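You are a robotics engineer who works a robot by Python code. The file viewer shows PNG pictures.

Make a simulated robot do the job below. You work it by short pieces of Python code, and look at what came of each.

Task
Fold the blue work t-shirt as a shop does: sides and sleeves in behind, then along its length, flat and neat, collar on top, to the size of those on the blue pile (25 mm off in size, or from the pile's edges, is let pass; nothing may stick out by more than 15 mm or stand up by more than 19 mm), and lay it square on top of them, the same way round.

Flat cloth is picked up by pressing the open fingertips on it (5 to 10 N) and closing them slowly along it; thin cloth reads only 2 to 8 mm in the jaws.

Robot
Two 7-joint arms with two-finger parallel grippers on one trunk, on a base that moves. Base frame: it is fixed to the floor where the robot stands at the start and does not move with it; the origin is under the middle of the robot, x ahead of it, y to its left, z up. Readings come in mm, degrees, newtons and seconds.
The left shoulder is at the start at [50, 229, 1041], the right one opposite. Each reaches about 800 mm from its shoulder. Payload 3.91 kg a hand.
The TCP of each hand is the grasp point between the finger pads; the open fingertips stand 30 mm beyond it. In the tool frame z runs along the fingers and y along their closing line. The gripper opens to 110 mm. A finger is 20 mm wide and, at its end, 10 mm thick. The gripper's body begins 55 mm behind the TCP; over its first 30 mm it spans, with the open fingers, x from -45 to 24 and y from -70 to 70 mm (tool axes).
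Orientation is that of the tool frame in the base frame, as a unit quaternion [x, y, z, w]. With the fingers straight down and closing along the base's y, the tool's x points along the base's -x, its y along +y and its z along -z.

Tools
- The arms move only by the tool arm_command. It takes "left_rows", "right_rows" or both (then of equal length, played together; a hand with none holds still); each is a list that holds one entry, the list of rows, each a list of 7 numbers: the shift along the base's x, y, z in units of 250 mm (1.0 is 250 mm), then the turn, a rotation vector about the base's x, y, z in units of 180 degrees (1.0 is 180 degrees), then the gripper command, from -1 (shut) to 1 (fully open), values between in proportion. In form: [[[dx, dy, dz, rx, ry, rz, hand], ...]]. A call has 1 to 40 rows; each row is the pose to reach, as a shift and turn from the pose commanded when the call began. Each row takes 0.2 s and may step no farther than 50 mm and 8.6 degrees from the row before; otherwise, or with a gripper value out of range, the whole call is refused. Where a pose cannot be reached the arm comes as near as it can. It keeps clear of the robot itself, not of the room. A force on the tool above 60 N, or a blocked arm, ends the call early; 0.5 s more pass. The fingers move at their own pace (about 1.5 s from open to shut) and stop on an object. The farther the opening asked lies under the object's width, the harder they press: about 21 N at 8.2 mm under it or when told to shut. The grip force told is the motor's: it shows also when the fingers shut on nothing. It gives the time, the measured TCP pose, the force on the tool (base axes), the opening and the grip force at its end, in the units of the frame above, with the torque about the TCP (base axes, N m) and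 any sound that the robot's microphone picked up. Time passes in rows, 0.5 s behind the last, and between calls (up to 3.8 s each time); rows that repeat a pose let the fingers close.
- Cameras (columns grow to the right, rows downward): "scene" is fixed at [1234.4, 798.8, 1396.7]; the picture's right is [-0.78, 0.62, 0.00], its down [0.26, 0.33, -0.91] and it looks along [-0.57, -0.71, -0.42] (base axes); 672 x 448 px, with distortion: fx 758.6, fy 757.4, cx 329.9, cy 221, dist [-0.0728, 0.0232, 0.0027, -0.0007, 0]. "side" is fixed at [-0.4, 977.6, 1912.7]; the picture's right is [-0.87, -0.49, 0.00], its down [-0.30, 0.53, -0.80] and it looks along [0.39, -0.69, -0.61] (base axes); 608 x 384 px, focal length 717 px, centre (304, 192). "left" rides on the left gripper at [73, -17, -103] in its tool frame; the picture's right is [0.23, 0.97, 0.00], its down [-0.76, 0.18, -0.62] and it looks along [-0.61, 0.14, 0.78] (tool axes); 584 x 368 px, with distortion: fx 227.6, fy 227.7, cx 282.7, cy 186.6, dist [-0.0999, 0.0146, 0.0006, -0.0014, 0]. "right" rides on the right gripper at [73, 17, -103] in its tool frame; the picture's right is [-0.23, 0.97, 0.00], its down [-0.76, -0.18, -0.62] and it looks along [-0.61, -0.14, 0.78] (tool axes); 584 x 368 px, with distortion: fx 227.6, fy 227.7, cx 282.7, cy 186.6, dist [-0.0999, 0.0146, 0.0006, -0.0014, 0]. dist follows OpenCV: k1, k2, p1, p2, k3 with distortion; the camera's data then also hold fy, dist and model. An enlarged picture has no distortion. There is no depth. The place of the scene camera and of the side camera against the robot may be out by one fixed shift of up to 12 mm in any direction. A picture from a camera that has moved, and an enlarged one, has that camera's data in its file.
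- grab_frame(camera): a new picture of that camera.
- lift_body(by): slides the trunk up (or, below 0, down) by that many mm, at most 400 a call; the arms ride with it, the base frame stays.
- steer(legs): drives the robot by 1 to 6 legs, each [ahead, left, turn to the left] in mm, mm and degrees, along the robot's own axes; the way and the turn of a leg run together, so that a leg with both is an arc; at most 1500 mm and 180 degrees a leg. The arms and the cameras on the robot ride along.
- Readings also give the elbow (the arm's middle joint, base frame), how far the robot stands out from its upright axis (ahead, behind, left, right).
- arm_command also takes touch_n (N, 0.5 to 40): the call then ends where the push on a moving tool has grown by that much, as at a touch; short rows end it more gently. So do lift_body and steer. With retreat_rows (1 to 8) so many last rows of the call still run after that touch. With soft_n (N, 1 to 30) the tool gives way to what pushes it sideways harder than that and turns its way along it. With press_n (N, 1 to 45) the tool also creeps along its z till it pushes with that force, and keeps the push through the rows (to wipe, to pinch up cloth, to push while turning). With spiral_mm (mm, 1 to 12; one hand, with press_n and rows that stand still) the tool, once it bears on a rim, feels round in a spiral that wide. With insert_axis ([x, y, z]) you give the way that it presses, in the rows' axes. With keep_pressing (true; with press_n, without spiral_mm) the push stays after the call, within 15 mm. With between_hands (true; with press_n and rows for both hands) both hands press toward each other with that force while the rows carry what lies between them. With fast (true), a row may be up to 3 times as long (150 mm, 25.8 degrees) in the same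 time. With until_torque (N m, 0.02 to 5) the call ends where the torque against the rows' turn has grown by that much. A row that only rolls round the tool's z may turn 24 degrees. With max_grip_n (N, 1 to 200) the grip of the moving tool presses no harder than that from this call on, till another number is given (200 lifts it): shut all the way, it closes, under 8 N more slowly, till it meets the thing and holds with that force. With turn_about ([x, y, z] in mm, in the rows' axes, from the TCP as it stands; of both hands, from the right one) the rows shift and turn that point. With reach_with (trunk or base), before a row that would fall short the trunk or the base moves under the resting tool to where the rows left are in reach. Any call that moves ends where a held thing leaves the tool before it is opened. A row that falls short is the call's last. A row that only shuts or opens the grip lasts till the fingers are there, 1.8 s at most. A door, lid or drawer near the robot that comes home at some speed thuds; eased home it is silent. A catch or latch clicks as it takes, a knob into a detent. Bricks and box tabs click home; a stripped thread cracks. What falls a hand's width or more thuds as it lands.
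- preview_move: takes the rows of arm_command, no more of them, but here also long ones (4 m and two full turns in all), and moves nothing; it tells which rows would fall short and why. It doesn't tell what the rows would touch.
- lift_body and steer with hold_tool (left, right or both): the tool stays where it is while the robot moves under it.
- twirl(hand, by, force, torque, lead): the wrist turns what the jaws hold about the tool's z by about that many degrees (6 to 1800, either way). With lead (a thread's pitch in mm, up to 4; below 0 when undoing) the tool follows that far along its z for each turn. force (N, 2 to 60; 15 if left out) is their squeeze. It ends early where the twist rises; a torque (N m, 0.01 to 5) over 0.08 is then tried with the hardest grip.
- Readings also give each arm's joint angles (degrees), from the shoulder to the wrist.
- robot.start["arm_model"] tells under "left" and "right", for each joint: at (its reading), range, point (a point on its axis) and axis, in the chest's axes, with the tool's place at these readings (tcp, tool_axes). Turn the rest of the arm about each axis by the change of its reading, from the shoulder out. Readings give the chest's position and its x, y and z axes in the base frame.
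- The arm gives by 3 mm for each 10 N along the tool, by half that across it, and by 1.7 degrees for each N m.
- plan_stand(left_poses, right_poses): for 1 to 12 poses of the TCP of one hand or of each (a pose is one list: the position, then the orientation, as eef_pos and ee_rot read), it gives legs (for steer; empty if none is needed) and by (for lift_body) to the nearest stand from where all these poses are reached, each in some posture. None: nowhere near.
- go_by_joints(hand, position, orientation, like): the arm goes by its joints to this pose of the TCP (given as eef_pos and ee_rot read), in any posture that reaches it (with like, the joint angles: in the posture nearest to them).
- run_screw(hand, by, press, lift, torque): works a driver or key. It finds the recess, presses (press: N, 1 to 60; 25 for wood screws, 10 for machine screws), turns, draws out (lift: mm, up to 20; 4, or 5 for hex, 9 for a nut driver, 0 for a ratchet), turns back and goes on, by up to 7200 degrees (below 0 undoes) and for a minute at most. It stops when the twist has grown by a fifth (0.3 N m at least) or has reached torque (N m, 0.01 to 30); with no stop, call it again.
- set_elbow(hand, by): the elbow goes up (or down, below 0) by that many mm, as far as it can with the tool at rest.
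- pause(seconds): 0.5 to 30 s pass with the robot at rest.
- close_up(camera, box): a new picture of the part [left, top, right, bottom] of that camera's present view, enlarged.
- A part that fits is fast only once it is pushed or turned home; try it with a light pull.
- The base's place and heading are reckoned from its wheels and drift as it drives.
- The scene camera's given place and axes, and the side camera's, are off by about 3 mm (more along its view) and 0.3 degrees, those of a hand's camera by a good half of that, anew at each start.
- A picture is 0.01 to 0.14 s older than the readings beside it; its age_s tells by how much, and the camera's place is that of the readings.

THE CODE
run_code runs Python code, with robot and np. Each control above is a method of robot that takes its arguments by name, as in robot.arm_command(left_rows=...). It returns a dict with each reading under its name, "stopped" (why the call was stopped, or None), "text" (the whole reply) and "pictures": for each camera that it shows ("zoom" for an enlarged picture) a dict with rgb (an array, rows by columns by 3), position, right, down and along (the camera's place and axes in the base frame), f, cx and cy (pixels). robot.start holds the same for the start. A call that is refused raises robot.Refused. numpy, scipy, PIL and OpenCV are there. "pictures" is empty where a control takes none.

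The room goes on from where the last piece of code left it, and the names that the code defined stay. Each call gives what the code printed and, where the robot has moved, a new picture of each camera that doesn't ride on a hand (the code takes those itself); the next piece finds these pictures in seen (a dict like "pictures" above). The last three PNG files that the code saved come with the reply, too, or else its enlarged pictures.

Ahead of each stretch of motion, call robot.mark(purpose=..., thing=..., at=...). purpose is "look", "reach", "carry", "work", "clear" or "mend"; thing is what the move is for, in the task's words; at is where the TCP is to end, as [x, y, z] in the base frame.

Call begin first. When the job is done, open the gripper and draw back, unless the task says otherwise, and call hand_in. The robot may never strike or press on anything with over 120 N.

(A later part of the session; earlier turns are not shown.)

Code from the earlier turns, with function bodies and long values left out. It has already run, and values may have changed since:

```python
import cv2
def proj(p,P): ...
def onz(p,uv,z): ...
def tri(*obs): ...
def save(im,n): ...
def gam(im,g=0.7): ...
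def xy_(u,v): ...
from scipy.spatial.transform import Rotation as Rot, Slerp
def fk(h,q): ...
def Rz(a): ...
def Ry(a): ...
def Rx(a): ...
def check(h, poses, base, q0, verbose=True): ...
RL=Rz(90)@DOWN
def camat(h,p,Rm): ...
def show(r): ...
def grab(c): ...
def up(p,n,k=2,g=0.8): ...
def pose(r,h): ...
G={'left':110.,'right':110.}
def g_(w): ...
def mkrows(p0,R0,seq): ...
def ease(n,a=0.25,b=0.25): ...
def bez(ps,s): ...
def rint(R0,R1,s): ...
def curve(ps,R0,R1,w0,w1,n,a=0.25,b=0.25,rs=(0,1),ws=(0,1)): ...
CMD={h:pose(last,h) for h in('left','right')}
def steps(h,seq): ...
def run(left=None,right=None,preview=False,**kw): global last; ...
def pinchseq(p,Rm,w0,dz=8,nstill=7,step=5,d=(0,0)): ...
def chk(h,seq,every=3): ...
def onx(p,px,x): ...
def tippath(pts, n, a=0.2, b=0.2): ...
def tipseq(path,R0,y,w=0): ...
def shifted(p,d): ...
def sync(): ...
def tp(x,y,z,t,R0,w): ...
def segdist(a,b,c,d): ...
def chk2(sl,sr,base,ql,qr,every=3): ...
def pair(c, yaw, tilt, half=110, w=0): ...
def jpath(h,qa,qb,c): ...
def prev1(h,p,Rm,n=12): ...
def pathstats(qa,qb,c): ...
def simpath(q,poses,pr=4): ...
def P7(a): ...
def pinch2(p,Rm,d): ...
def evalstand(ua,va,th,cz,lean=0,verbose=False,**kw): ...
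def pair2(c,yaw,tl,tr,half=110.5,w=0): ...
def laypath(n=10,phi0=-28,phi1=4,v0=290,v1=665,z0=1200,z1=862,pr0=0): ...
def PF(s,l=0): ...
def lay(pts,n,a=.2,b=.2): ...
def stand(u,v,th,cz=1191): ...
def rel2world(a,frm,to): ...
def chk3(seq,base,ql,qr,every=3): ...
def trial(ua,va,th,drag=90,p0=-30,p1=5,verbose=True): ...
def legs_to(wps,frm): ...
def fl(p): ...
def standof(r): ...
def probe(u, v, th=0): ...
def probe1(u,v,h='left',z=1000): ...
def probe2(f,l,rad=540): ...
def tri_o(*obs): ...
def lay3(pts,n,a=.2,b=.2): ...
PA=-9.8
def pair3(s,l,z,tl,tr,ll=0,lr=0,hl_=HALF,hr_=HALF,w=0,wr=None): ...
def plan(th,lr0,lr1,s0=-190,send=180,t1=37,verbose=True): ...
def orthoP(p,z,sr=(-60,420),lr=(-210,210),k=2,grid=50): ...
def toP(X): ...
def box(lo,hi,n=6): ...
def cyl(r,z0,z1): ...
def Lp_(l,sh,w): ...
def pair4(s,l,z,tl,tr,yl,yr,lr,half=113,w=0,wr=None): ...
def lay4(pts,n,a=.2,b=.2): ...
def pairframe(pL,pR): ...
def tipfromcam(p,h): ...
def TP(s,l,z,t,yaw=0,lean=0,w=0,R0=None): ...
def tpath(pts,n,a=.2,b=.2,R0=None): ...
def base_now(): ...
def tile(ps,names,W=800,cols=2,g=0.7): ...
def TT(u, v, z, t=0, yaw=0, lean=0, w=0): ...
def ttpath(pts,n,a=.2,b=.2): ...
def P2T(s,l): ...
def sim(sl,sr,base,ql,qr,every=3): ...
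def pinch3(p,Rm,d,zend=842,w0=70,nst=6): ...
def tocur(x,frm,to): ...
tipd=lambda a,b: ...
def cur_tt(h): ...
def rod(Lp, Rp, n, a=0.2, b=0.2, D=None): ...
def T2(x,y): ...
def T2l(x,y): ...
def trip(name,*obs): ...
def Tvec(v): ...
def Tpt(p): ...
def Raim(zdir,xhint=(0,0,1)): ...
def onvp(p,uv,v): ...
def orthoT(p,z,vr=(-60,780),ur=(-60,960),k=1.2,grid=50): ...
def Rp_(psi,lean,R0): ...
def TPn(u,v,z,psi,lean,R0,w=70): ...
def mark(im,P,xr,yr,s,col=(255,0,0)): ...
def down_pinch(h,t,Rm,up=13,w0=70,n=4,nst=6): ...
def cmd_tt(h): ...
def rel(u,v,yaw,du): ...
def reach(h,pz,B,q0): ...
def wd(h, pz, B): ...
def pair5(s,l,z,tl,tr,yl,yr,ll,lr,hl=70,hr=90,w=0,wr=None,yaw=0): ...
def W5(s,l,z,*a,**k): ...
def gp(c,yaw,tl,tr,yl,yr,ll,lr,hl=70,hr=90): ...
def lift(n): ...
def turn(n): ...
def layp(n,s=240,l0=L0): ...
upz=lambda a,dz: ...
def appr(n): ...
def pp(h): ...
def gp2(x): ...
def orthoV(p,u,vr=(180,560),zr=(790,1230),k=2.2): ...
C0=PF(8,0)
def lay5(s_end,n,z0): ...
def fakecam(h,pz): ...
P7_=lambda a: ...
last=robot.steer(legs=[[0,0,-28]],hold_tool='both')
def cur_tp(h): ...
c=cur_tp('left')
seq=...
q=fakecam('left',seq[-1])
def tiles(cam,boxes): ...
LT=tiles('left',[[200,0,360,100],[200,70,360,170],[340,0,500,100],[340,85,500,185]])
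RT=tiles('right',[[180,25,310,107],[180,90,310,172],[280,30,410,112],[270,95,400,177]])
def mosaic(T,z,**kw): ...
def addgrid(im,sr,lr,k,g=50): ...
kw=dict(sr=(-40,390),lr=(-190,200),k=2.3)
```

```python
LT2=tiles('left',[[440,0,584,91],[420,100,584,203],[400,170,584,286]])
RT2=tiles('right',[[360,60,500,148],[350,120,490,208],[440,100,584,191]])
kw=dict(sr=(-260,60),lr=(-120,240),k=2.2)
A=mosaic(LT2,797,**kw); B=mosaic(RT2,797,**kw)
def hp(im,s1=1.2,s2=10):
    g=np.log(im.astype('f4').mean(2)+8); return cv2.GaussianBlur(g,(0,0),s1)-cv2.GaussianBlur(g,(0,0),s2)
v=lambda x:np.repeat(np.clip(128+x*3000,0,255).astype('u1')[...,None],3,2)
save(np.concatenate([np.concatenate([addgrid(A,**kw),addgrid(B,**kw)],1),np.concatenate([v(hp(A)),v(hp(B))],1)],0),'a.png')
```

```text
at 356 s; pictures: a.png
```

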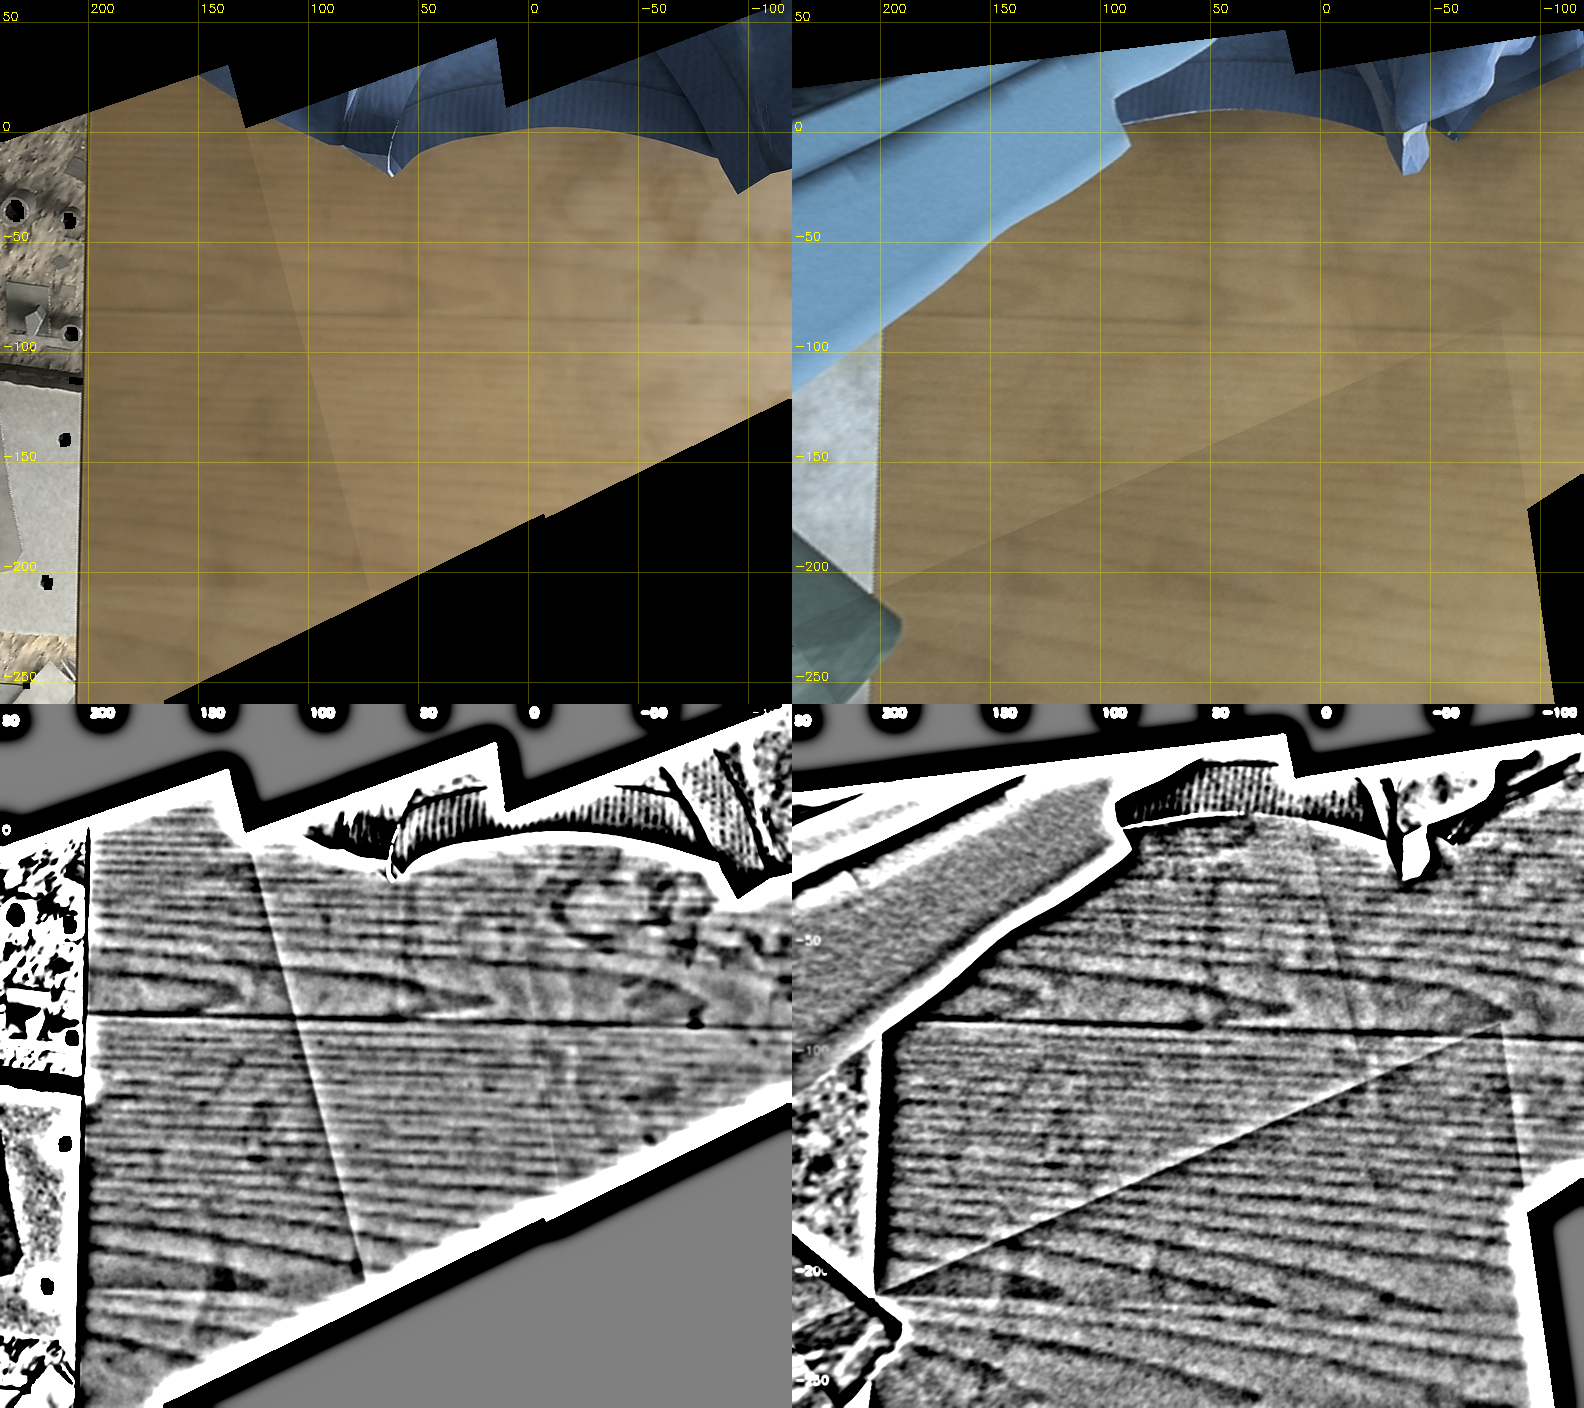

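```python
def hpT(T,s1=1.0,s2=7):
    out=[]
    for p in T:
        q=dict(p); g=np.log(p['rgb'].astype('f4').mean(2)+8); q['g']=g; out.append(q)
    return out
def samp(T,S,L,Z,off=(0,0,0),s1=0.8,s2=4,k=1.5):
    R=Rz(PA); P=np.c_[(S+off[0]).ravel(),(L+off[1]).ravel(),(Z+off[2]).ravel()]@R.T+np.r_[C0,0]
    acc=np.zeros(S.shape,'f4'); ww=np.zeros(S.shape,'f4')
    for p in T:
        q=proj(p,P); H,W=p['g'].shape; x=q[:,0].reshape(S.shape).astype('f4'); y=q[:,1].reshape(S.shape).astype('f4')
        m=((x>2)&(x<W-3)&(y>2)&(y<H-3)).astype('f4')
        g=cv2.remap(p['g'],x,y,cv2.INTER_LINEAR,borderMode=cv2.BORDER_REPLICATE)
        gb=lambda a,s:cv2.GaussianBlur(a*m,(0,0),s*k)/np.maximum(cv2.GaussianBlur(m,(0,0),s*k),1e-3)
        acc+=(gb(g,s1)-gb(g,s2))*m; ww+=m
    return acc/np.maximum(ww,1),ww>0
def sweep(TA,TB,sr,lr,zs,offA=(0,0,0),offB=(0,0,0),k=1.5,win=5,Z0=None,s1=0.6,s2=2.5):
    S,L=np.meshgrid(np.arange(sr[1],sr[0],-1/k),np.arange(lr[1],lr[0],-1/k),indexing='ij')
    C=[]
    for z in zs:
        Z=np.full(S.shape,float(z)) if Z0 is None else Z0+z
        a,ma=samp(TA,S,L,Z,offA,s1,s2,k); b,mb=samp(TB,S,L,Z,offB,s1,s2,k)
        a=np.clip(a,-.03,.03); b=np.clip(b,-.03,.03)
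        gb=lambda x:cv2.GaussianBlur(x,(0,0),win*k)
        C.append(gb(a*b)/np.sqrt(gb(a*a)*gb(b*b)+1e-12)*(ma&mb))
    return S,L,np.array(C)
TA=hpT(LT); TB=hpT(RT)
zs=np.arange(828,884,1.0)
for ds in(-4,-2,0,2):
    S_,L_,C=sweep(TA,TB,(0,365),(-70,170),zs[::2],offB=(ds,-3,0),k=1.0)
    print(ds,C.max(0)[C.max(0)>0].mean())
```

```text
-4 0.36306077
-2 0.41822067
0 0.4383634
2 0.37100178
at 356 s; pictures: none, as the robot has not moved
```

```python
from scipy import ndimage as ndi
def sgm(C,p1=0.03,p2=0.6):
    cost=(1-C).astype('f4'); tot=np.zeros_like(cost)
    for ax in(1,2):
        for fl in(0,1):
            c=np.moveaxis(cost,ax,0); c=c[::-1] if fl else c
            o=np.empty_like(c); o[0]=c[0]
            for i in range(1,len(c)):
                pv=o[i-1]; mn=pv.min(0,keepdims=True)
                a=np.minimum(np.r_[pv[1:],pv[-1:]],np.r_[pv[:1],pv[:-1]])+p1
                o[i]=c[i]+np.minimum(np.minimum(pv,a),mn+p2)-mn
            o=o[::-1] if fl else o; tot+=np.moveaxis(o,0,ax)
    return tot.argmin(0)
def showH(Z,q,sr,lr,k,lo=835,hi=875,thr=0.3,K=2.3):
    im=cv2.applyColorMap(np.clip((Z-lo)/(hi-lo)*255,0,255).astype('u1'),cv2.COLORMAP_TURBO)[...,::-1].copy()
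    im[q<thr]=im[q<thr]//4
    im=cv2.resize(im,None,fx=K/k,fy=K/k,interpolation=cv2.INTER_NEAREST); im=addgrid(im,sr,lr,K)
    for s in range(int(sr[0]//25*25+25),int(sr[1]),25):
        for l in range(int(lr[0]//20*20+20),int(lr[1]),20):
            i,j=int((sr[1]-s)*k),int((lr[1]-l)*k)
            if i<q.shape[0] and j<q.shape[1] and q[i,j]>thr: cv2.putText(im,'%d'%(round(Z[i,j])-800),(int((lr[1]-l)*K)-9,int((sr[1]-s)*K)+4),0,0.45,(0,0,0),1,cv2.LINE_AA)
    return im
sr_,lr_=(-10,365),(-80,170)
S_,L_,C=sweep(TA,TB,sr_,lr_,zs,offB=(-0.7,-3,0),k=1.5,win=3.5)
I=sgm(C,0.15,2.5); Z1=ndi.gaussian_filter(ndi.median_filter(zs[I],7),4)
dz=np.arange(-4,4.1,0.5)
S_,L_,C2=sweep(TA,TB,sr_,lr_,dz,offB=(-0.7,-3,0),k=1.5,win=4,Z0=Z1)
I2=sgm(C2,0.15,2.5); Z2=ndi.gaussian_filter(Z1+dz[I2],2); Q=np.take_along_axis(C2,I2[None],0)[0]
save(showH(Z2,Q,sr_,lr_,1.5,K=2.8),'a.png')
m=Q>0.4; print(np.percentile(Z2[m],[5,25,50,75,90,95,99,99.8]))
```

```text
[842.7 853.2 857.2 862.9 866.4 868.8 874.8 880.5]
at 356 s; pictures: a.png
```

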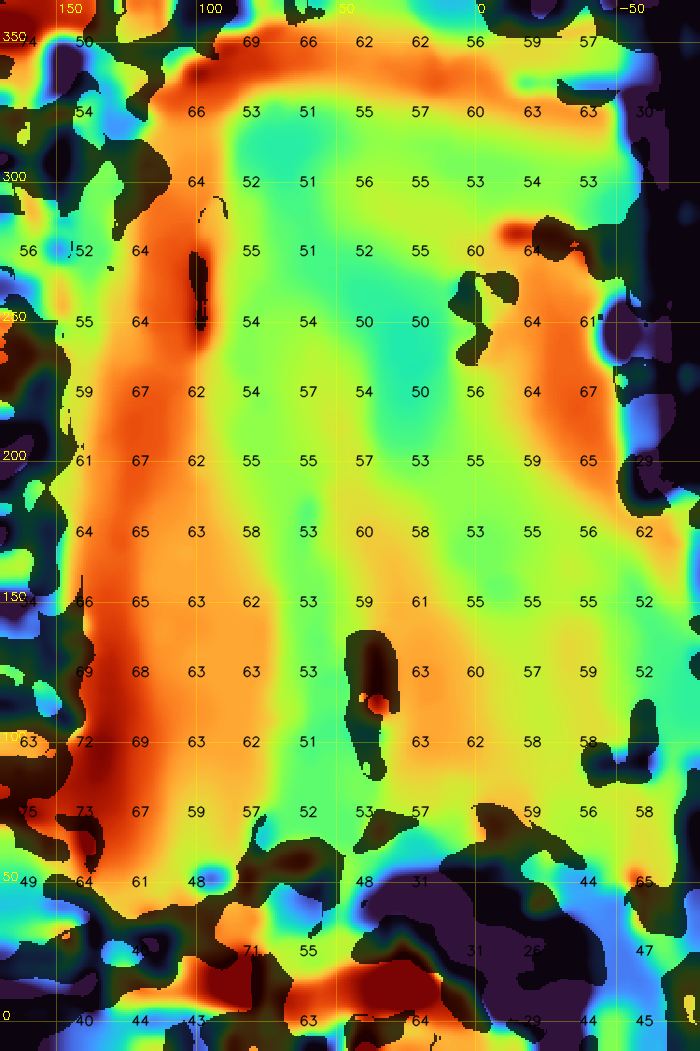

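```python
zq=robot.close_up(camera='right',box=[300,35,400,125])['pictures']['zoom']
zs_=robot.close_up(camera='side',box=[0,320,100,384])['pictures']['zoom']
print(zq['rgb'].shape,zs_['rgb'].shape)
save(cv2.resize(gam(zq['rgb'],0.7),None,fx=2.4,fy=2.4,interpolation=cv2.INTER_CUBIC),'a.png')
save(cv2.resize(gam(zs_['rgb'][:,:240],0.6),None,fx=2.4,fy=2.4,interpolation=cv2.INTER_CUBIC),'b.png')
```

```text
(372, 584, 3) (384, 608, 3)
at 356 s; pictures: a.png, b.png
```

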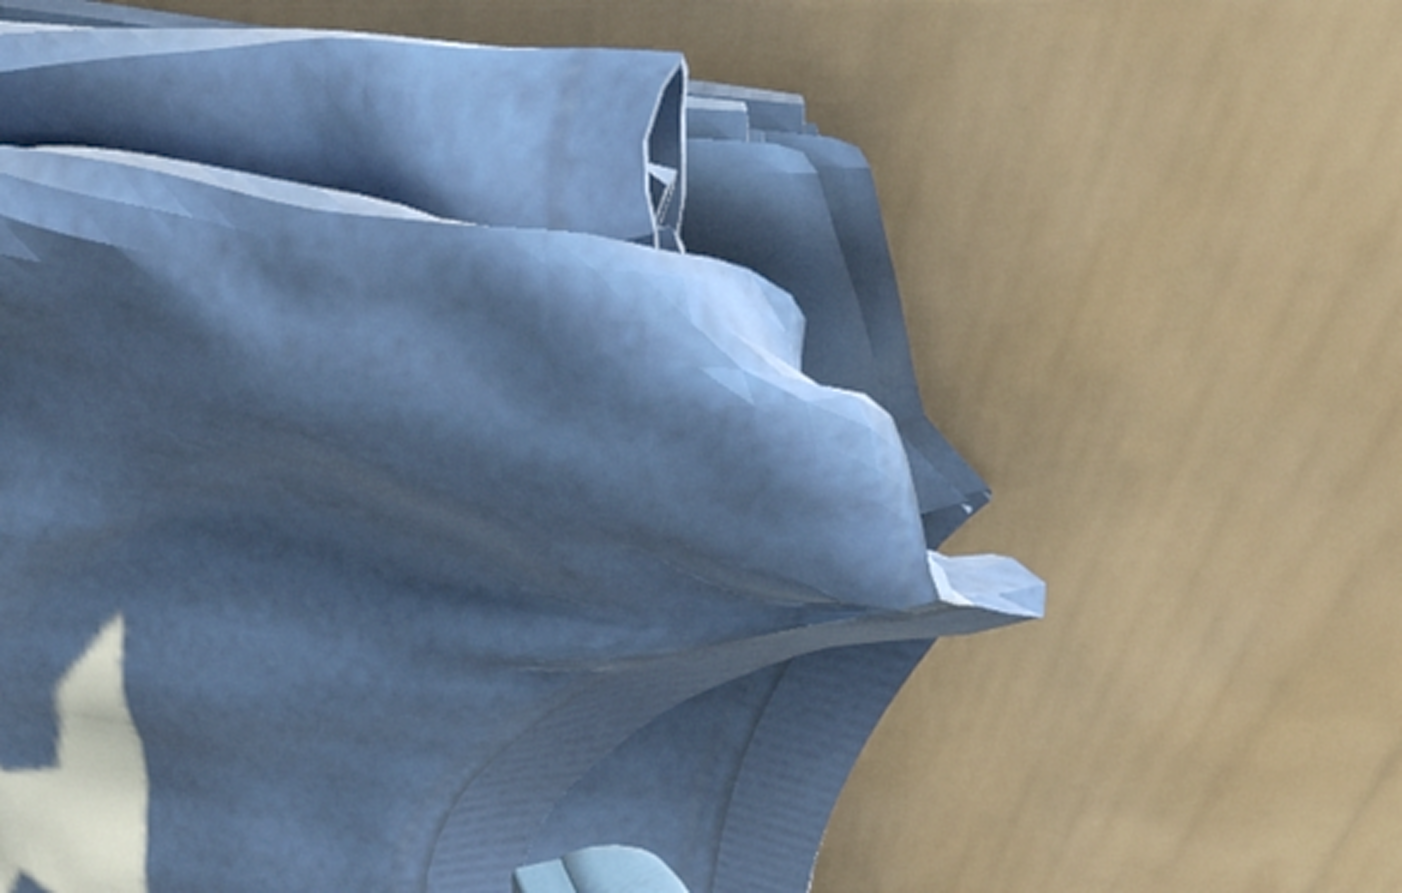

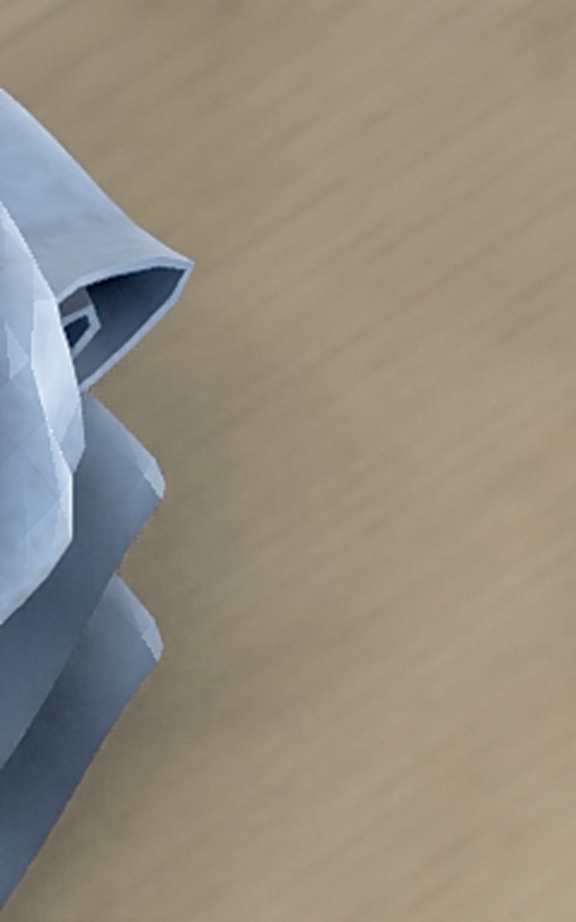

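```python
for nm,a,b in[('hem tip',(683,55),(192,264)),('pile top corner',(815,168),(164,495)),('pile low corner',(868,165),(161,655)),('sh corner',(804,318),(84,448)),('sh2',(866,395),(72,535)),('inner loop',(675,175),(100,325)),('hem top',(645,145),(110,272))]:
    o=tri((zq,np.array(a)/2.4),(zs_,np.array(b)/2.4)); print(nm,toP(o[0]),o[1])
def RP(p,s,l,z): return (p,proj(p,[np.r_[PF(s,l),z]])[0])
o=tri(RP(LT[2],-11,-65,855),(zq,np.array((1044,615))/2.4)); print('neck R',toP(o[0]),o[1])
o=tri(RP(LT[2],-2,-77,855),(zq,np.array((938,602))/2.4)); print('neck R base',toP(o[0]),o[1])
for z in(845,855,865):
    print(z,[toP(onz(zq,np.array(q)/2.4,z))[:2].round() for q in[(40,146),(300,183),(450,221),(600,236),(740,268),(795,300)]])
```

```text
hem tip [  56.8 -152.3  836.7] [array([-6.7,  6.6]), array([8.9, 2.4])]
pile top corner [  36.4 -131.1  824.4] [array([-5.8,  5.3]), array([8., 2.])]
pile low corner [  30.4 -121.5  805.2] [array([-5.4,  5. ]), array([7.8, 1.8])]
sh corner [  31.  -121.6  846.6] [array([-5.2,  4.5]), array([7.1, 2.1])]
sh2 [  18.7 -111.7  848. ] [array([-3.6,  3. ]), array([5. , 1.5])]
inner loop [  54.9 -137.2  839.4] [array([-5.2,  4.8]), array([7.1, 2.2])]
hem top [  59.6 -142.5  841.9] [array([-5.5,  5.2]), array([7.4, 2.3])]
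neck R [-17.  -72.6 840.2] [array([5.1, 0.6]), array([-3.7, -1.6])]
neck R base [ -2.3 -79.6 850.6] [array([-2.8, -0.5]), array([2., 1.])]
845 [array([ 159., -138.]), array([ 112., -136.]), array([  87., -132.]), array([  63., -132.]), array([  40., -129.]), array([  31., -125.])]
855 [array([ 153., -144.]), array([ 108., -142.]), array([  84., -138.]), array([  60., -138.]), array([  39., -135.]), array([  30., -131.])]
865 [array([ 148., -150.]), array([ 105., -148.]), array([  81., -144.]), array([  58., -144.]), array([  37., -142.]), array([  29., -138.])]
at 356 s; pictures: none, as the robot has not moved
```

```python
def TQ(s,l,z,t=0,yaw=0,lean=0,w=0):
    A=Rz(PA)@Ry(-t)@Rx(lean)@Rz(yaw)@RL
    return (np.r_[PF(s,l),z]-30*A[:,2],A,w)
def qpath(pts,n,a=.2,b=.2): return [TQ(*x) for x in tippath(pts,n,a,b)]
def cur_tq(h):
    p,Rm=CMD[h]; tip=toP(p+30*Rm[:,2]); A=Rz(-PA)@Rm@RL.T
    e=Rot.from_matrix(A).as_euler('YXZ',degrees=True)
    return (tip[0],tip[1],tip[2],-e[0],e[2],e[1],G[h])
sync(); c=cur_tq('right'); print(np.round(c,1))
for t_,ln in[(15,40),(20,35),(10,45),(25,40)]:
    g=TQ(38,-120,842,t_,90,ln,44); zt=Rz(-PA)@g[1][:,2]; yt=Rz(-PA)@g[1][:,1]
    pre=np.array([38,-120,842])-45*zt
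    seq=qpath([c,(30,-200,990,22,45,30,60),(*pre,t_,90,ln,46)],14,.25,.3)+[g,TQ(39,-124,882,t_,90,ln,0),TQ(42,-146,850,t_,90,ln,0)]
    print(t_,ln,'z',zt,'y',yt,'wd',wd('right',g,base_now()))
    sim(None,seq,base_now(),np.array(last['left_joint angles']),np.array(last['right_joint angles']),8)
    print(robot.preview_move(right_rows=mkrows(*CMD['right'],seq))['text'])
```

```text
[  44.9 -206.7 1079.    26.1    4.6   22.    70. ]
15 40 z [ 0.2  0.6 -0.7] y [ 0.2 -0.8 -0.6] wd 588.3721983145219
 7 L [1158.  475. 1081.] [ 108.   70.  -76.   45.  -82.   95. -102.] e0 el [1136.  137. 1115.] | R [805. 373. 973.] [ 99. -11. -93.  64. -77.  52.  82.] e0 el [ 446.  159. 1120.] gap 383
15 L [1158.  475. 1081.] [ 108.   70.  -76.   45.  -82.   95. -102.] e0 el [1136.  137. 1115.] | R [866. 382. 904.] [ 86. -22. -90.  45. -77.  48.  41.] e5 el [ 509.  155. 1053.] gap 354
16 L [1158.  475. 1081.] [ 108.   70.  -76.   45.  -82.   95. -102.] e0 el [1136.  137. 1115.] | R [847. 388. 872.] [ 82. -20. -91.  45. -77.  48.  38.] e0 el [ 498.  155. 1035.] gap 385
right hand would fall short: row 15, 16 (row 15: joint 2 at its end (1 is at the shoulder); short by 10.0 mm and 0.0 degrees; another posture of the arm reaches the last pose; with reach_with the robot looks for a place from which the rows are in reach)
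20 35 z [ 0.3  0.6 -0.8] y [ 0.2 -0.8 -0.5] wd 580.4984789309696
 7 L [1158.  475. 1081.] [ 108.   70.  -76.   45.  -82.   95. -102.] e0 el [1136.  137. 1115.] | R [806. 371. 974.] [100. -11. -94.  65. -79.  51.  84.] e0 el [ 447.  158. 1125.] gap 382
15 L [1158.  475. 1081.] [ 108.   70.  -76.   45.  -82.   95. -102.] e0 el [1136.  137. 1115.] | R [867. 379. 905.] [ 87. -22. -90.  50. -88.  49.  50.] e5 el [ 509.  155. 1056.] gap 353
16 L [1158.  475. 1081.] [ 108.   70.  -76.   45.  -82.   95. -102.] e0 el [1136.  137. 1115.] | R [849. 385. 873.] [ 83. -20. -92.  50. -89.  47.  47.] e0 el [ 497.  156. 1039.] gap 384
right hand would fall short: row 15, 16 (row 15: joint 2 at its end (1 is at the shoulder); short by 10.0 mm and 0.0 degrees; another posture of the arm reaches the last pose; with reach_with the robot looks for a place from which the rows are in reach)
10 45 z [ 0.1  0.7 -0.7] y [ 0.1 -0.7 -0.7] wd 596.819960210733
 7 L [1158.  475. 1081.] [ 108.   70.  -76.   45.  -82.   95. -102.] e0 el [1136.  137. 1115.] | R [805. 375. 973.] [ 98. -11. -92.  63. -76.  52.  80.] e0 el [ 445.  160. 1115.] gap 383
15 L [1158.  475. 1081.] [ 108.   70.  -76.   45.  -82.   95. -102.] e0 el [1136.  137. 1115.] | R [863. 383. 903.] [ 85. -22. -90.  41. -66.  49.  34.] e6 el [ 509.  154. 1047.] gap 356
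16 L [1158.  475. 1081.] [ 108.   70.  -76.   45.  -82.   95. -102.] e0 el [1136.  137. 1115.] | R [845. 390. 871.] [ 81. -21. -90.  40. -66.  49.  30.] e0 el [ 502.  154. 1029.] gap 387
right hand would fall short: row 15, 16 (row 15: joint 2 at its end (1 is at the shoulder); short by 13.0 mm and 0.0 degrees; another posture of the arm reaches the last pose; with reach_with the robot looks for a place from which the rows are in reach)
25 40 z [ 0.3  0.6 -0.7] y [ 0.3 -0.8 -0.6] wd 566.331570815633
 7 L [1158.  475. 1081.] [ 108.   70.  -76.   45.  -82.   95. -102.] e0 el [1136.  137. 1115.] | R [805. 370. 972.] [100. -10. -94.  67. -80.  49.  84.] e0 el [ 440.  159. 1123.] gap 384
15 L [1158.  475. 1081.] [ 108.   70.  -76.   45.  -82.   95. -102.] e0 el [1136.  137. 1115.] | R [869. 380. 903.] [ 88. -20. -96.  54. -84.  39.  48.] e0 el [ 494.  158. 1061.] gap 353
16 L [1158.  475. 1081.] [ 108.   70.  -76.   45.  -82.   95. -102.] e0 el [1136.  137. 1115.] | R [847. 384. 871.] [ 85. -16. -98.  57. -86.  36.  47.] e0 el [ 475.  160. 1044.] gap 387
every row is in reach
at 356 s; pictures: scene, side
```

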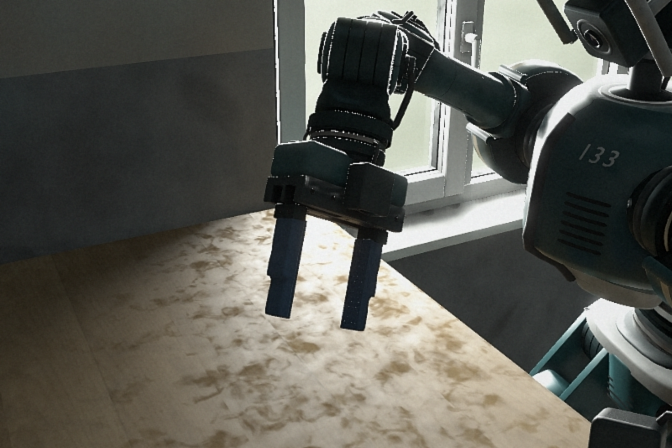

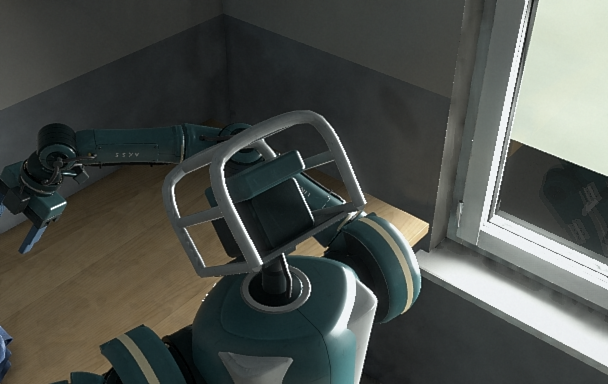

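```python
T_,LN=27,42
GT=np.array([36,-113,841.]); g=TQ(*GT,T_,90,LN,42); zt=Rz(-PA)@g[1][:,2]; pre=GT-48*zt
seq=qpath([c,(18,-200,975,27,50,33,56),(*(GT-85*zt),T_,86,LN,46),(*pre,T_,90,LN,44)],17,.25,.3)
print(robot.preview_move(right_rows=mkrows(*CMD['right'],seq+[g,TQ(37,-118,884,T_,90,LN,0),TQ(40,-140,848,T_,90,LN,0)]))['text'],steps('right',seq))
if steps('right',seq)[1]<8.6 and 'every row' in run(right=seq,preview=True):
    robot.mark(purpose='mend',thing='blue work t-shirt, right shoulder',at=[float(x) for x in g[0].round()])
    r=run(right=seq)
    pr=grab('right'); prF=pr
    im=gam(pr['rgb'],0.7).copy(); im=cv2.resize(im,None,fx=2.2,fy=2.2,interpolation=cv2.INTER_CUBIC)
    yt=Rz(-PA)@g[1][:,1]
    for P,col in[(GT,(255,0,0)),(GT+21*yt,(0,255,0)),(GT-21*yt,(0,255,0)),((31,-128,843),(255,255,0)),((57,-157,835),(255,255,0)),((36,-137,820),(255,0,255))]:
        q=proj(pr,[np.r_[PF(P[0],P[1]),P[2]]])[0]*2.2; cv2.circle(im,(int(q[0]),int(q[1])),5,col,2)
    save(im,'a.png')
    zs_=robot.close_up(camera='side',box=[0,300,130,384])['pictures']['zoom']
    save(cv2.resize(gam(zs_['rgb'],0.6),None,fx=1.8,fy=1.8,interpolation=cv2.INTER_CUBIC),'b.png')
```

```text
every row is in reach (np.float64(19.7), np.float64(9.9))
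at 356 s; pictures: scene, side
```

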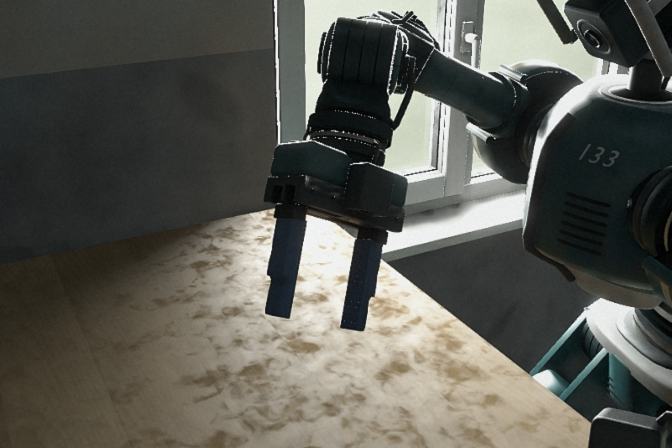

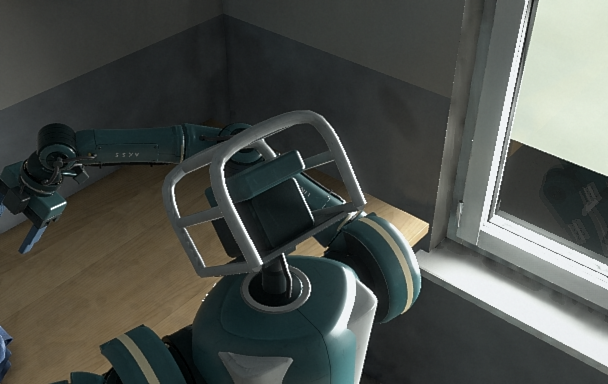

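```python
seq=qpath([c,(18,-200,975,27,52,33,56),(*(GT-85*zt),T_,82,LN-1,46),(*pre,T_,90,LN,44)],19,.2,.3)
print(steps('right',seq))
if steps('right',seq)[1]<8.6 and 'every row' in run(right=seq,preview=True):
    robot.mark(purpose='mend',thing='blue work t-shirt, right shoulder',at=[float(x) for x in g[0].round()])
    r=run(right=seq)
    pr=grab('right'); prF=pr
    im=gam(pr['rgb'],0.7).copy(); im=cv2.resize(im,None,fx=2.2,fy=2.2,interpolation=cv2.INTER_CUBIC)
    yt=Rz(-PA)@g[1][:,1]
    for P,col in[(GT,(255,0,0)),(GT+21*yt,(0,255,0)),(GT-21*yt,(0,255,0)),((31,-128,843),(255,255,0)),((57,-157,835),(255,255,0)),((36,-137,820),(255,0,255))]:
        q=proj(pr,[np.r_[PF(P[0],P[1]),P[2]]])[0]*2.2; cv2.circle(im,(int(q[0]),int(q[1])),5,col,2)
    save(im,'a.png')
    zs_=robot.close_up(camera='side',box=[0,300,130,384])['pictures']['zoom']
    save(cv2.resize(gam(zs_['rgb'],0.6),None,fx=1.8,fy=1.8,interpolation=cv2.INTER_CUBIC),'b.png')
```

```text
(np.float64(17.0), np.float64(7.5))
right max step (np.float64(17.0), np.float64(7.5)); every row is in reach
right max step (np.float64(17.0), np.float64(7.5)); 
time 359.7 | stopped None | left_eef_pos [1076.2, 719.6, 1079.6] | right_eef_pos [906.8, 433.2, 892.7] | left_contact_force [-0.5, 0.5, -0.4] | right_contact_force [-0.3, -0.9, -0.9] | left_grip_width 70.5 | right_grip_width 44.2 | left_finger_force 0.0 | right_finger_force 0.1 | left_joint angles [107.8, 70.4, -76.0, 45.6, -81.7, 94.8, -101.5] | right_joint angles [89.5, -12.4, -100.1, 67.5, -89.3, 32.1, 56.4] | robot x, y, heading [378.0, 363.5, -24.3] | chest position [378.8, 360.1, 1072.6] | 
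elbows uv [1137.1  135.3 1114.1] [ 453.9  163.  1067. ]
  + right joints allow a turn about the tool's z of [160.0, -220.0]
  + stops so far 3
at 360 s; pictures: scene, side, a.png, b.png
```

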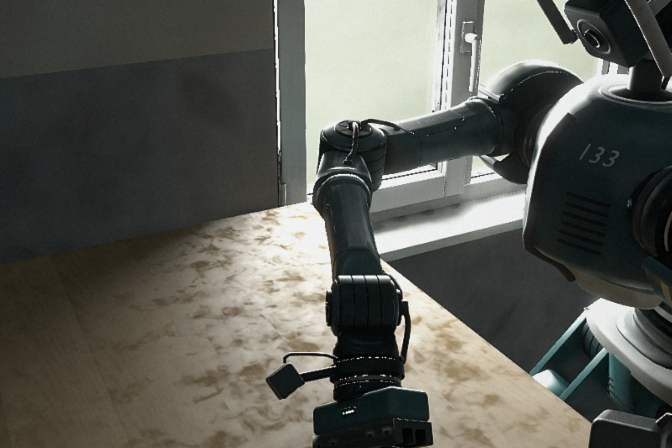

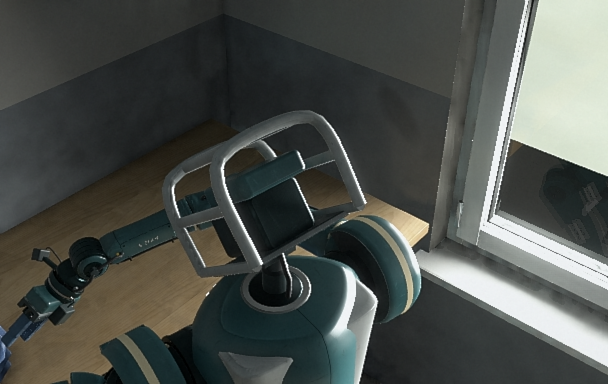

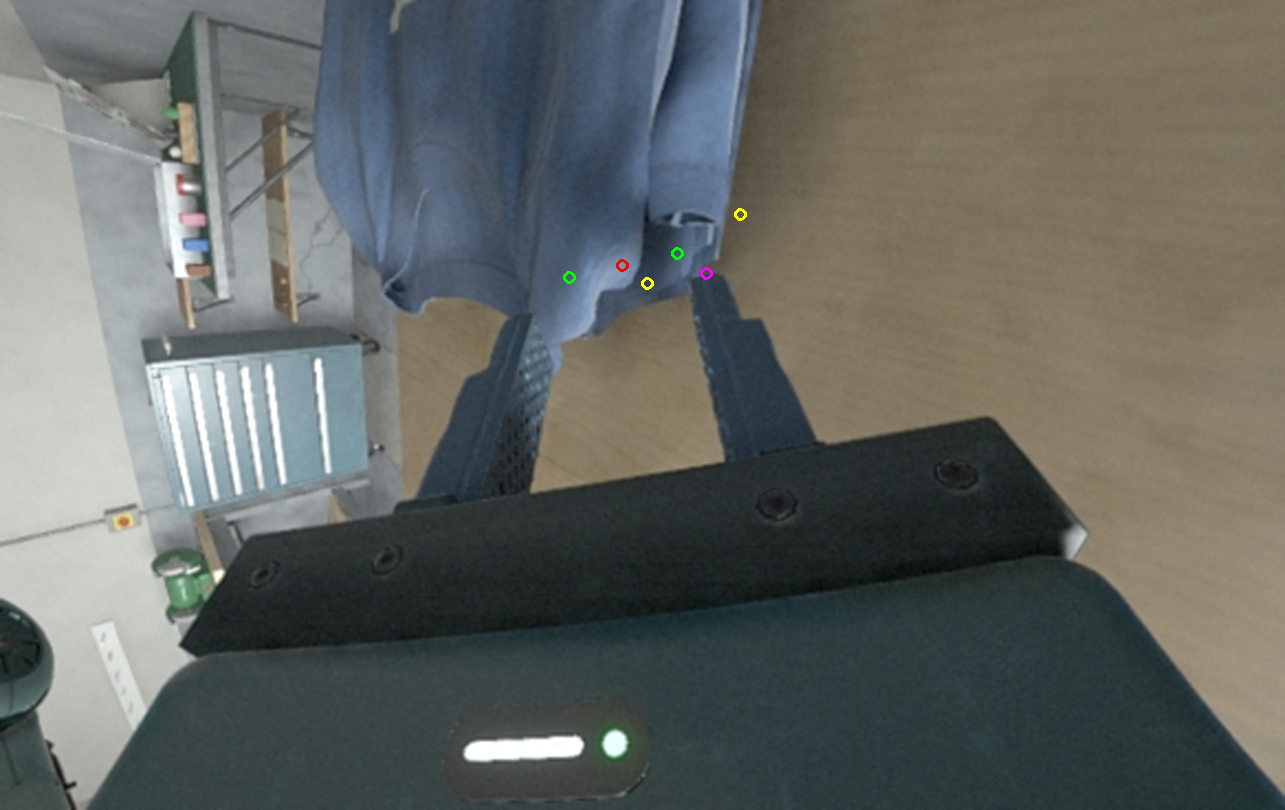

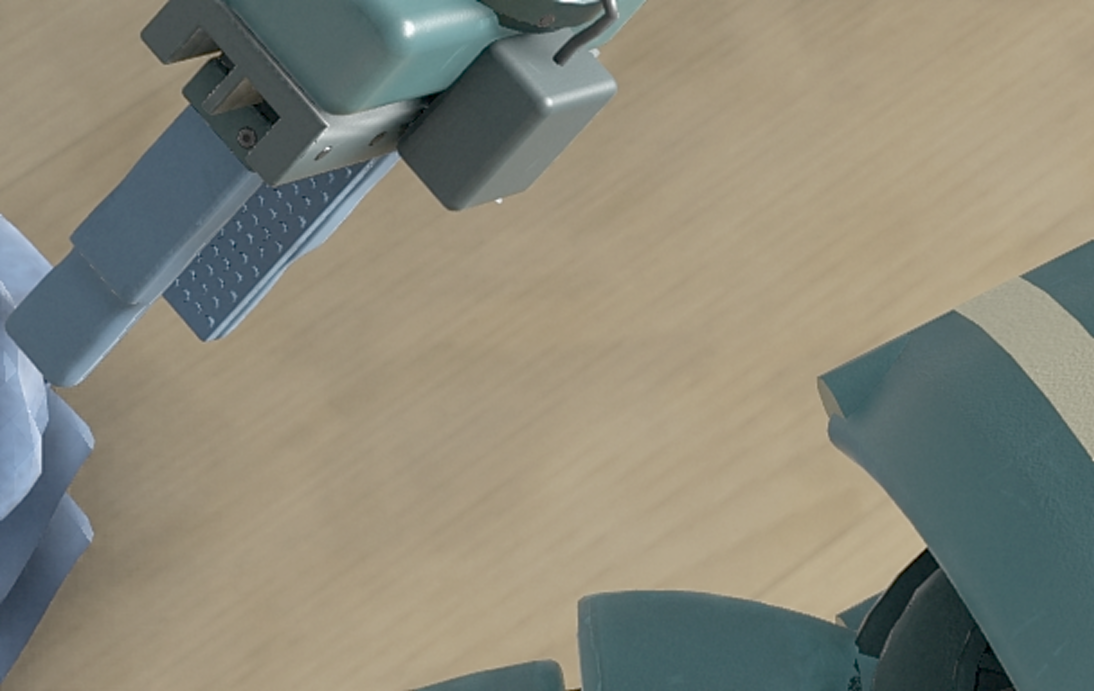

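```python
zF=robot.close_up(camera='right',box=[220,60,360,170])['pictures']['zoom']
save(cv2.resize(gam(zF['rgb'],0.6),None,fx=2.4,fy=2.4,interpolation=cv2.INTER_CUBIC),'a.png')
RF=tiles('right',[[130,0,280,95],[230,0,380,95],[130,70,280,165],[230,70,380,165]])
print(toP(zF['position']))
TC=hpT(RF); TB2=hpT(RT+[zq])
sr_,lr_=(-20,200),(-170,60)
zs=np.arange(815,880,1.0)
best=[]
for ds in(-4,-2,0,2,4):
    S_,L_,C=sweep(TB2,TC,sr_,lr_,zs[::2],offB=(ds,0,0),k=1.0,win=4); best.append((C.max(0)[C.max(0)>0].mean(),ds))
print(best)
```

```text
[  44.8 -246.7  983.7]
[(np.float32(0.40390936), -4), (np.float32(0.43374956), -2), (np.float32(0.48457775), 0), (np.float32(0.42323464), 2), (np.float32(0.40896705), 4)]
at 360 s; pictures: a.png
```

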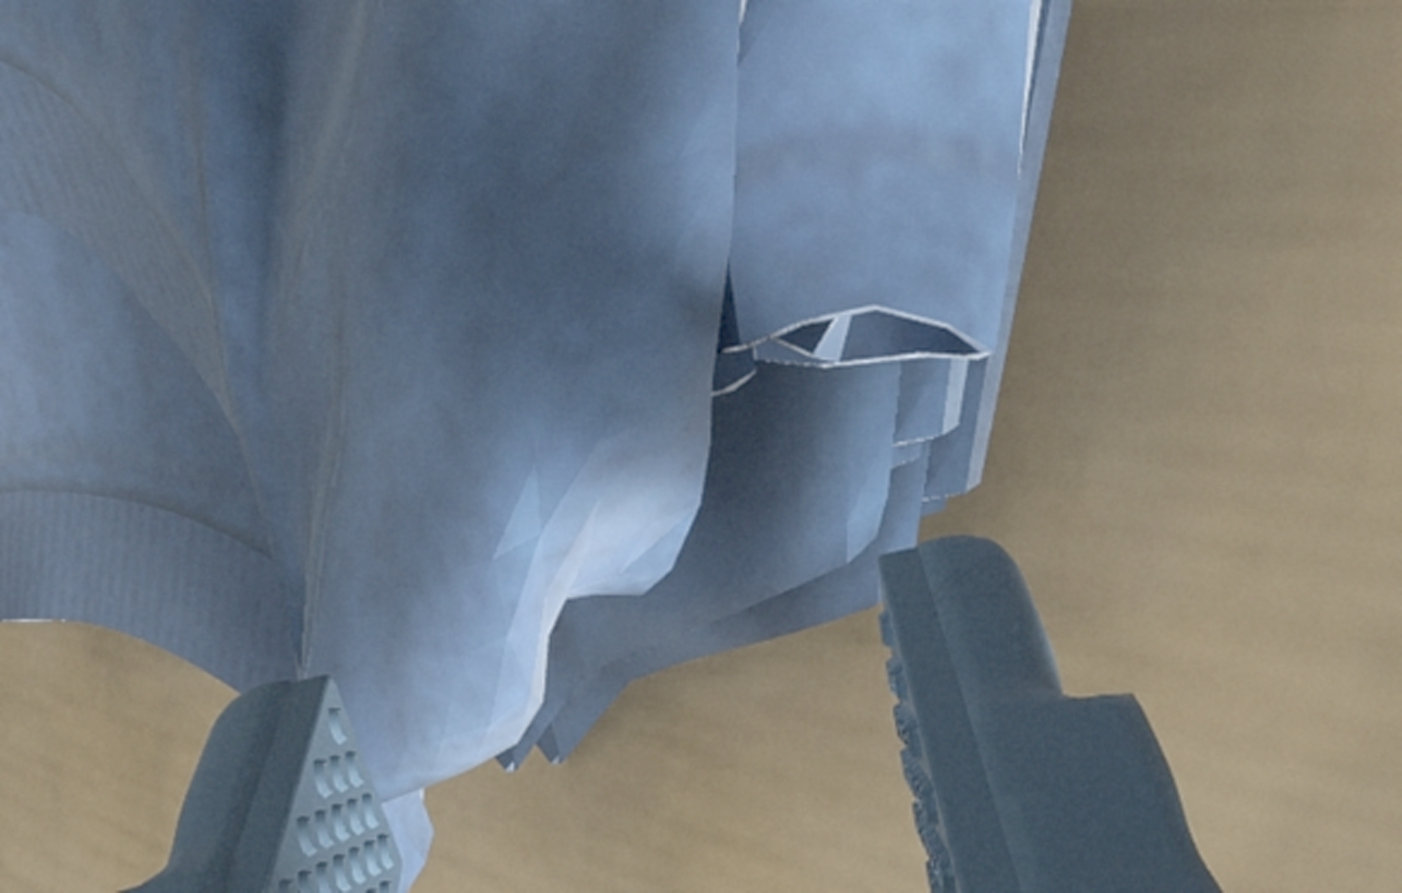

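```python
for nm,a,b,z in[('hem tip',(988,353),(683,55),834),('pile top corner',(868,548),(815,168),821),('sh corner',(645,595),(804,318),843),('sh2',(545,700),(866,395),845),('pile neck',(511,770),(968,510),822),('hem top',(875,307),(645,145),840)]:
    o=tri((zF,np.array(a)/2.4),(zq,np.array(b)/2.4)); print(nm,toP(o[0]),o[1],'| on z',toP(onz(zF,np.array(a)/2.4,z)),toP(onz(zq,np.array(b)/2.4,z)))
for z in(845,855): print(z,[toP(onz(zF,np.array(q)/2.4,z))[:2].round() for q in[(740,10),(730,250),(712,420),(700,505),(675,565)]])
# where the finger tips would pass
im=cv2.resize(gam(zF['rgb'],0.6),None,fx=2.4,fy=2.4,interpolation=cv2.INTER_CUBIC)
def drawjaw(im,cam,sc,GT,A,w):
    Rp=Rz(-PA)@A
    for sg in(1,-1):
        P=[GT+sg*(w/2+dy)*Rp[:,1]+dx*Rp[:,0] for dy,dx in[(0,-10),(0,10),(10,10),(10,-10)]]
        q=proj(cam,np.array([np.r_[PF(p[0],p[1]),p[2]] for p in P]))*sc; cv2.polylines(im,[q.astype('i4')],True,(0,255,0),2); print(np.round(P))
drawjaw(im,zF,2.4,np.array([37,-105,842.]),g[1],42); save(im,'a.png')
```

```text
hem tip [  52.  -163.   854.2] [array([3.2, 3.4]), array([-2.2,  2.5])] | on z [  53.8 -149.   834. ] [  55.2 -153.2  834. ]
pile top corner [  34.3 -135.9  830. ] [array([1.8, 1.5]), array([-1.3,  1.6])] | on z [  34.  -128.7  821. ] [  35.  -131.3  821. ]
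sh corner [  28.7 -129.1  856.1] [array([1.5, 1.7]), array([-1.3,  1.2])] | on z [  27.4 -116.4  843. ] [  29.8 -121.2  843. ]
sh2 [  17.2 -120.7  860.1] [array([1.9, 2.1]), array([-1.7,  1.5])] | on z [  14.2 -104.5  845. ] [  17.9 -111.1  845. ]
pile neck [ -1.2 -76.7 822.8] [array([1., 1.]), array([-1. ,  0.9])] | on z [ -1.2 -75.3 822. ] [ -1.5 -76.5 822. ]
hem top [  55.2 -152.3  856.5] [array([1.3, 1.9]), array([-1.2,  1. ])] | on z [  57.  -139.7  840. ] [  58.2 -143.4  840. ]
845 [array([  82., -124.]), array([  61., -125.]), array([  46., -125.]), array([  37., -125.]), array([  31., -122.])]
855 [array([  79., -132.]), array([  60., -134.]), array([  46., -134.]), array([  38., -134.]), array([  32., -131.])]
[[  34. -121.  825.]
 [  52. -121.  834.]
 [  55. -128.  828.]
 [  38. -128.  819.]]
[[ 22. -89. 850.]
 [ 40. -89. 859.]
 [ 36. -82. 865.]
 [ 19. -82. 856.]]
at 360 s; pictures: a.png
```

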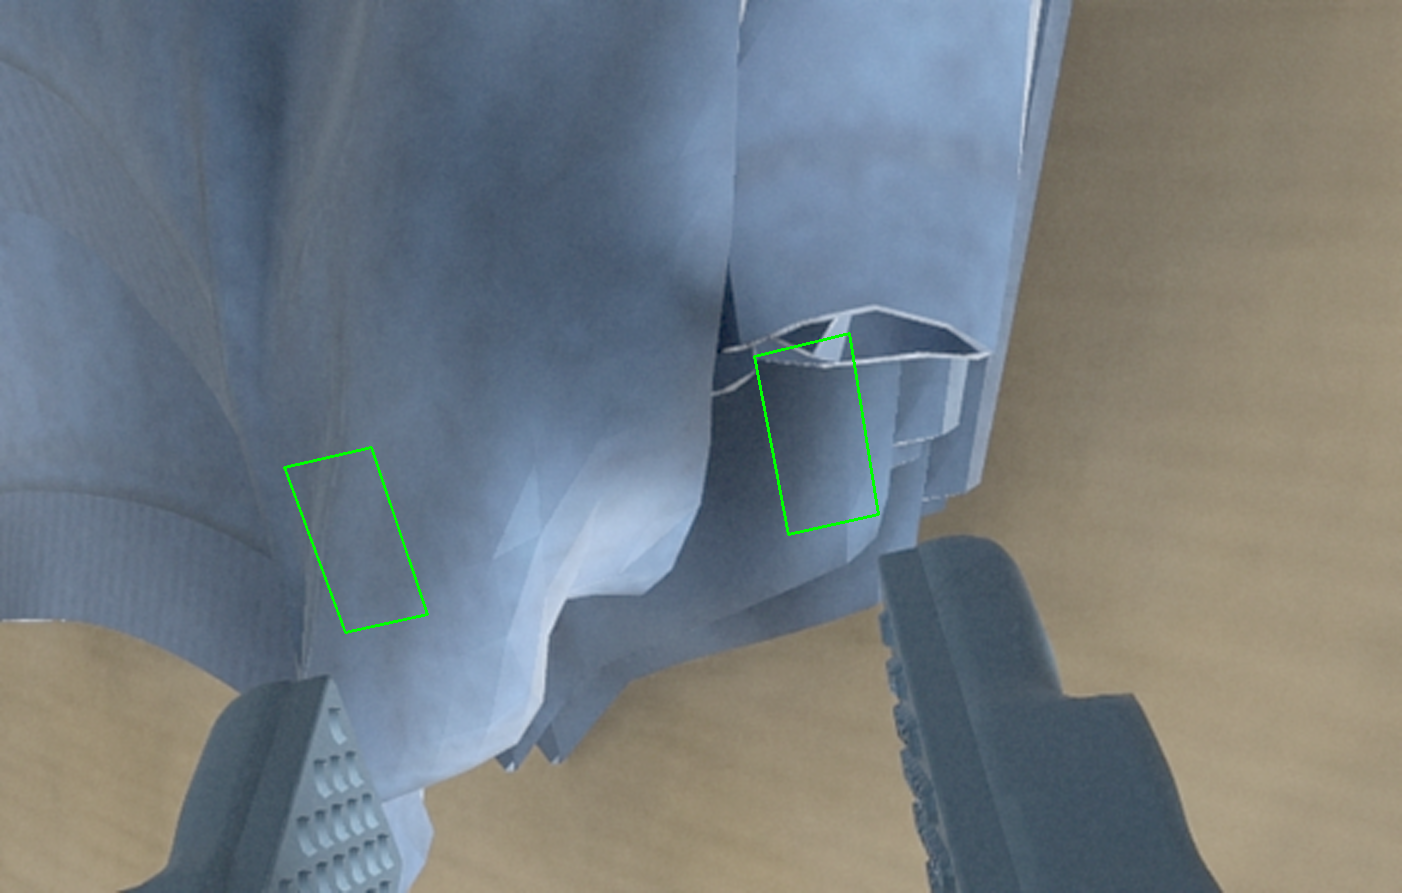

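```python
GT=np.array([33,-102,843.]); cq=cur_tq('right')
seq=qpath([cq,(*(GT-26*zt),T_,90,LN,42),(*GT,T_,90,LN,40)],6,.2,.35)+[TQ(*GT,T_,90,LN,0)]*3
robot.mark(purpose='mend',thing='blue work t-shirt, right shoulder',at=[float(x) for x in seq[-1][0].round()])
r=run(right=seq)
zG=robot.close_up(camera='right',box=[180,20,400,180])['pictures']['zoom']
save(cv2.resize(gam(zG['rgb'],0.6),None,fx=2,fy=2,interpolation=cv2.INTER_CUBIC),'a.png')
pl=grab('left'); save(gam(orthoP(pl,855,sr=(-40,390),lr=(-120,200),k=2),0.55),'b.png')
```

```text
right max step (np.float64(12.8), np.float64(0.0)); 
time 362.1 | stopped None | left_eef_pos [1076.1, 719.6, 1079.8] | right_eef_pos [926.9, 474.4, 863.4] | left_contact_force [-0.2, 0.4, -0.6] | right_contact_force [0.0, -0.2, 1.4] | left_grip_width 70.5 | right_grip_width 3.4 | left_finger_force 0.1 | right_finger_force 21.3 | left_joint angles [107.8, 70.4, -76.0, 45.5, -81.7, 94.8, -101.5] | right_joint angles [83.1, -22.8, -99.3, 51.4, -86.5, 32.3, 47.4] | robot x, y, heading [378.0, 363.5, -24.3] | chest position [378.7, 360.1, 1072.6] | 
elbows uv [1137.1  135.3 1114.1] [ 509.9  152.3 1036. ]
  + left_mean force [-0.17, 0.23, -0.74]
  + right_mean force [-0.06, -0.46, 1.3]
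  + right joints allow a turn about the tool's z of [120.0, -220.0]
  + stops so far 3
at 362 s; pictures: scene, side, a.png, b.png
```

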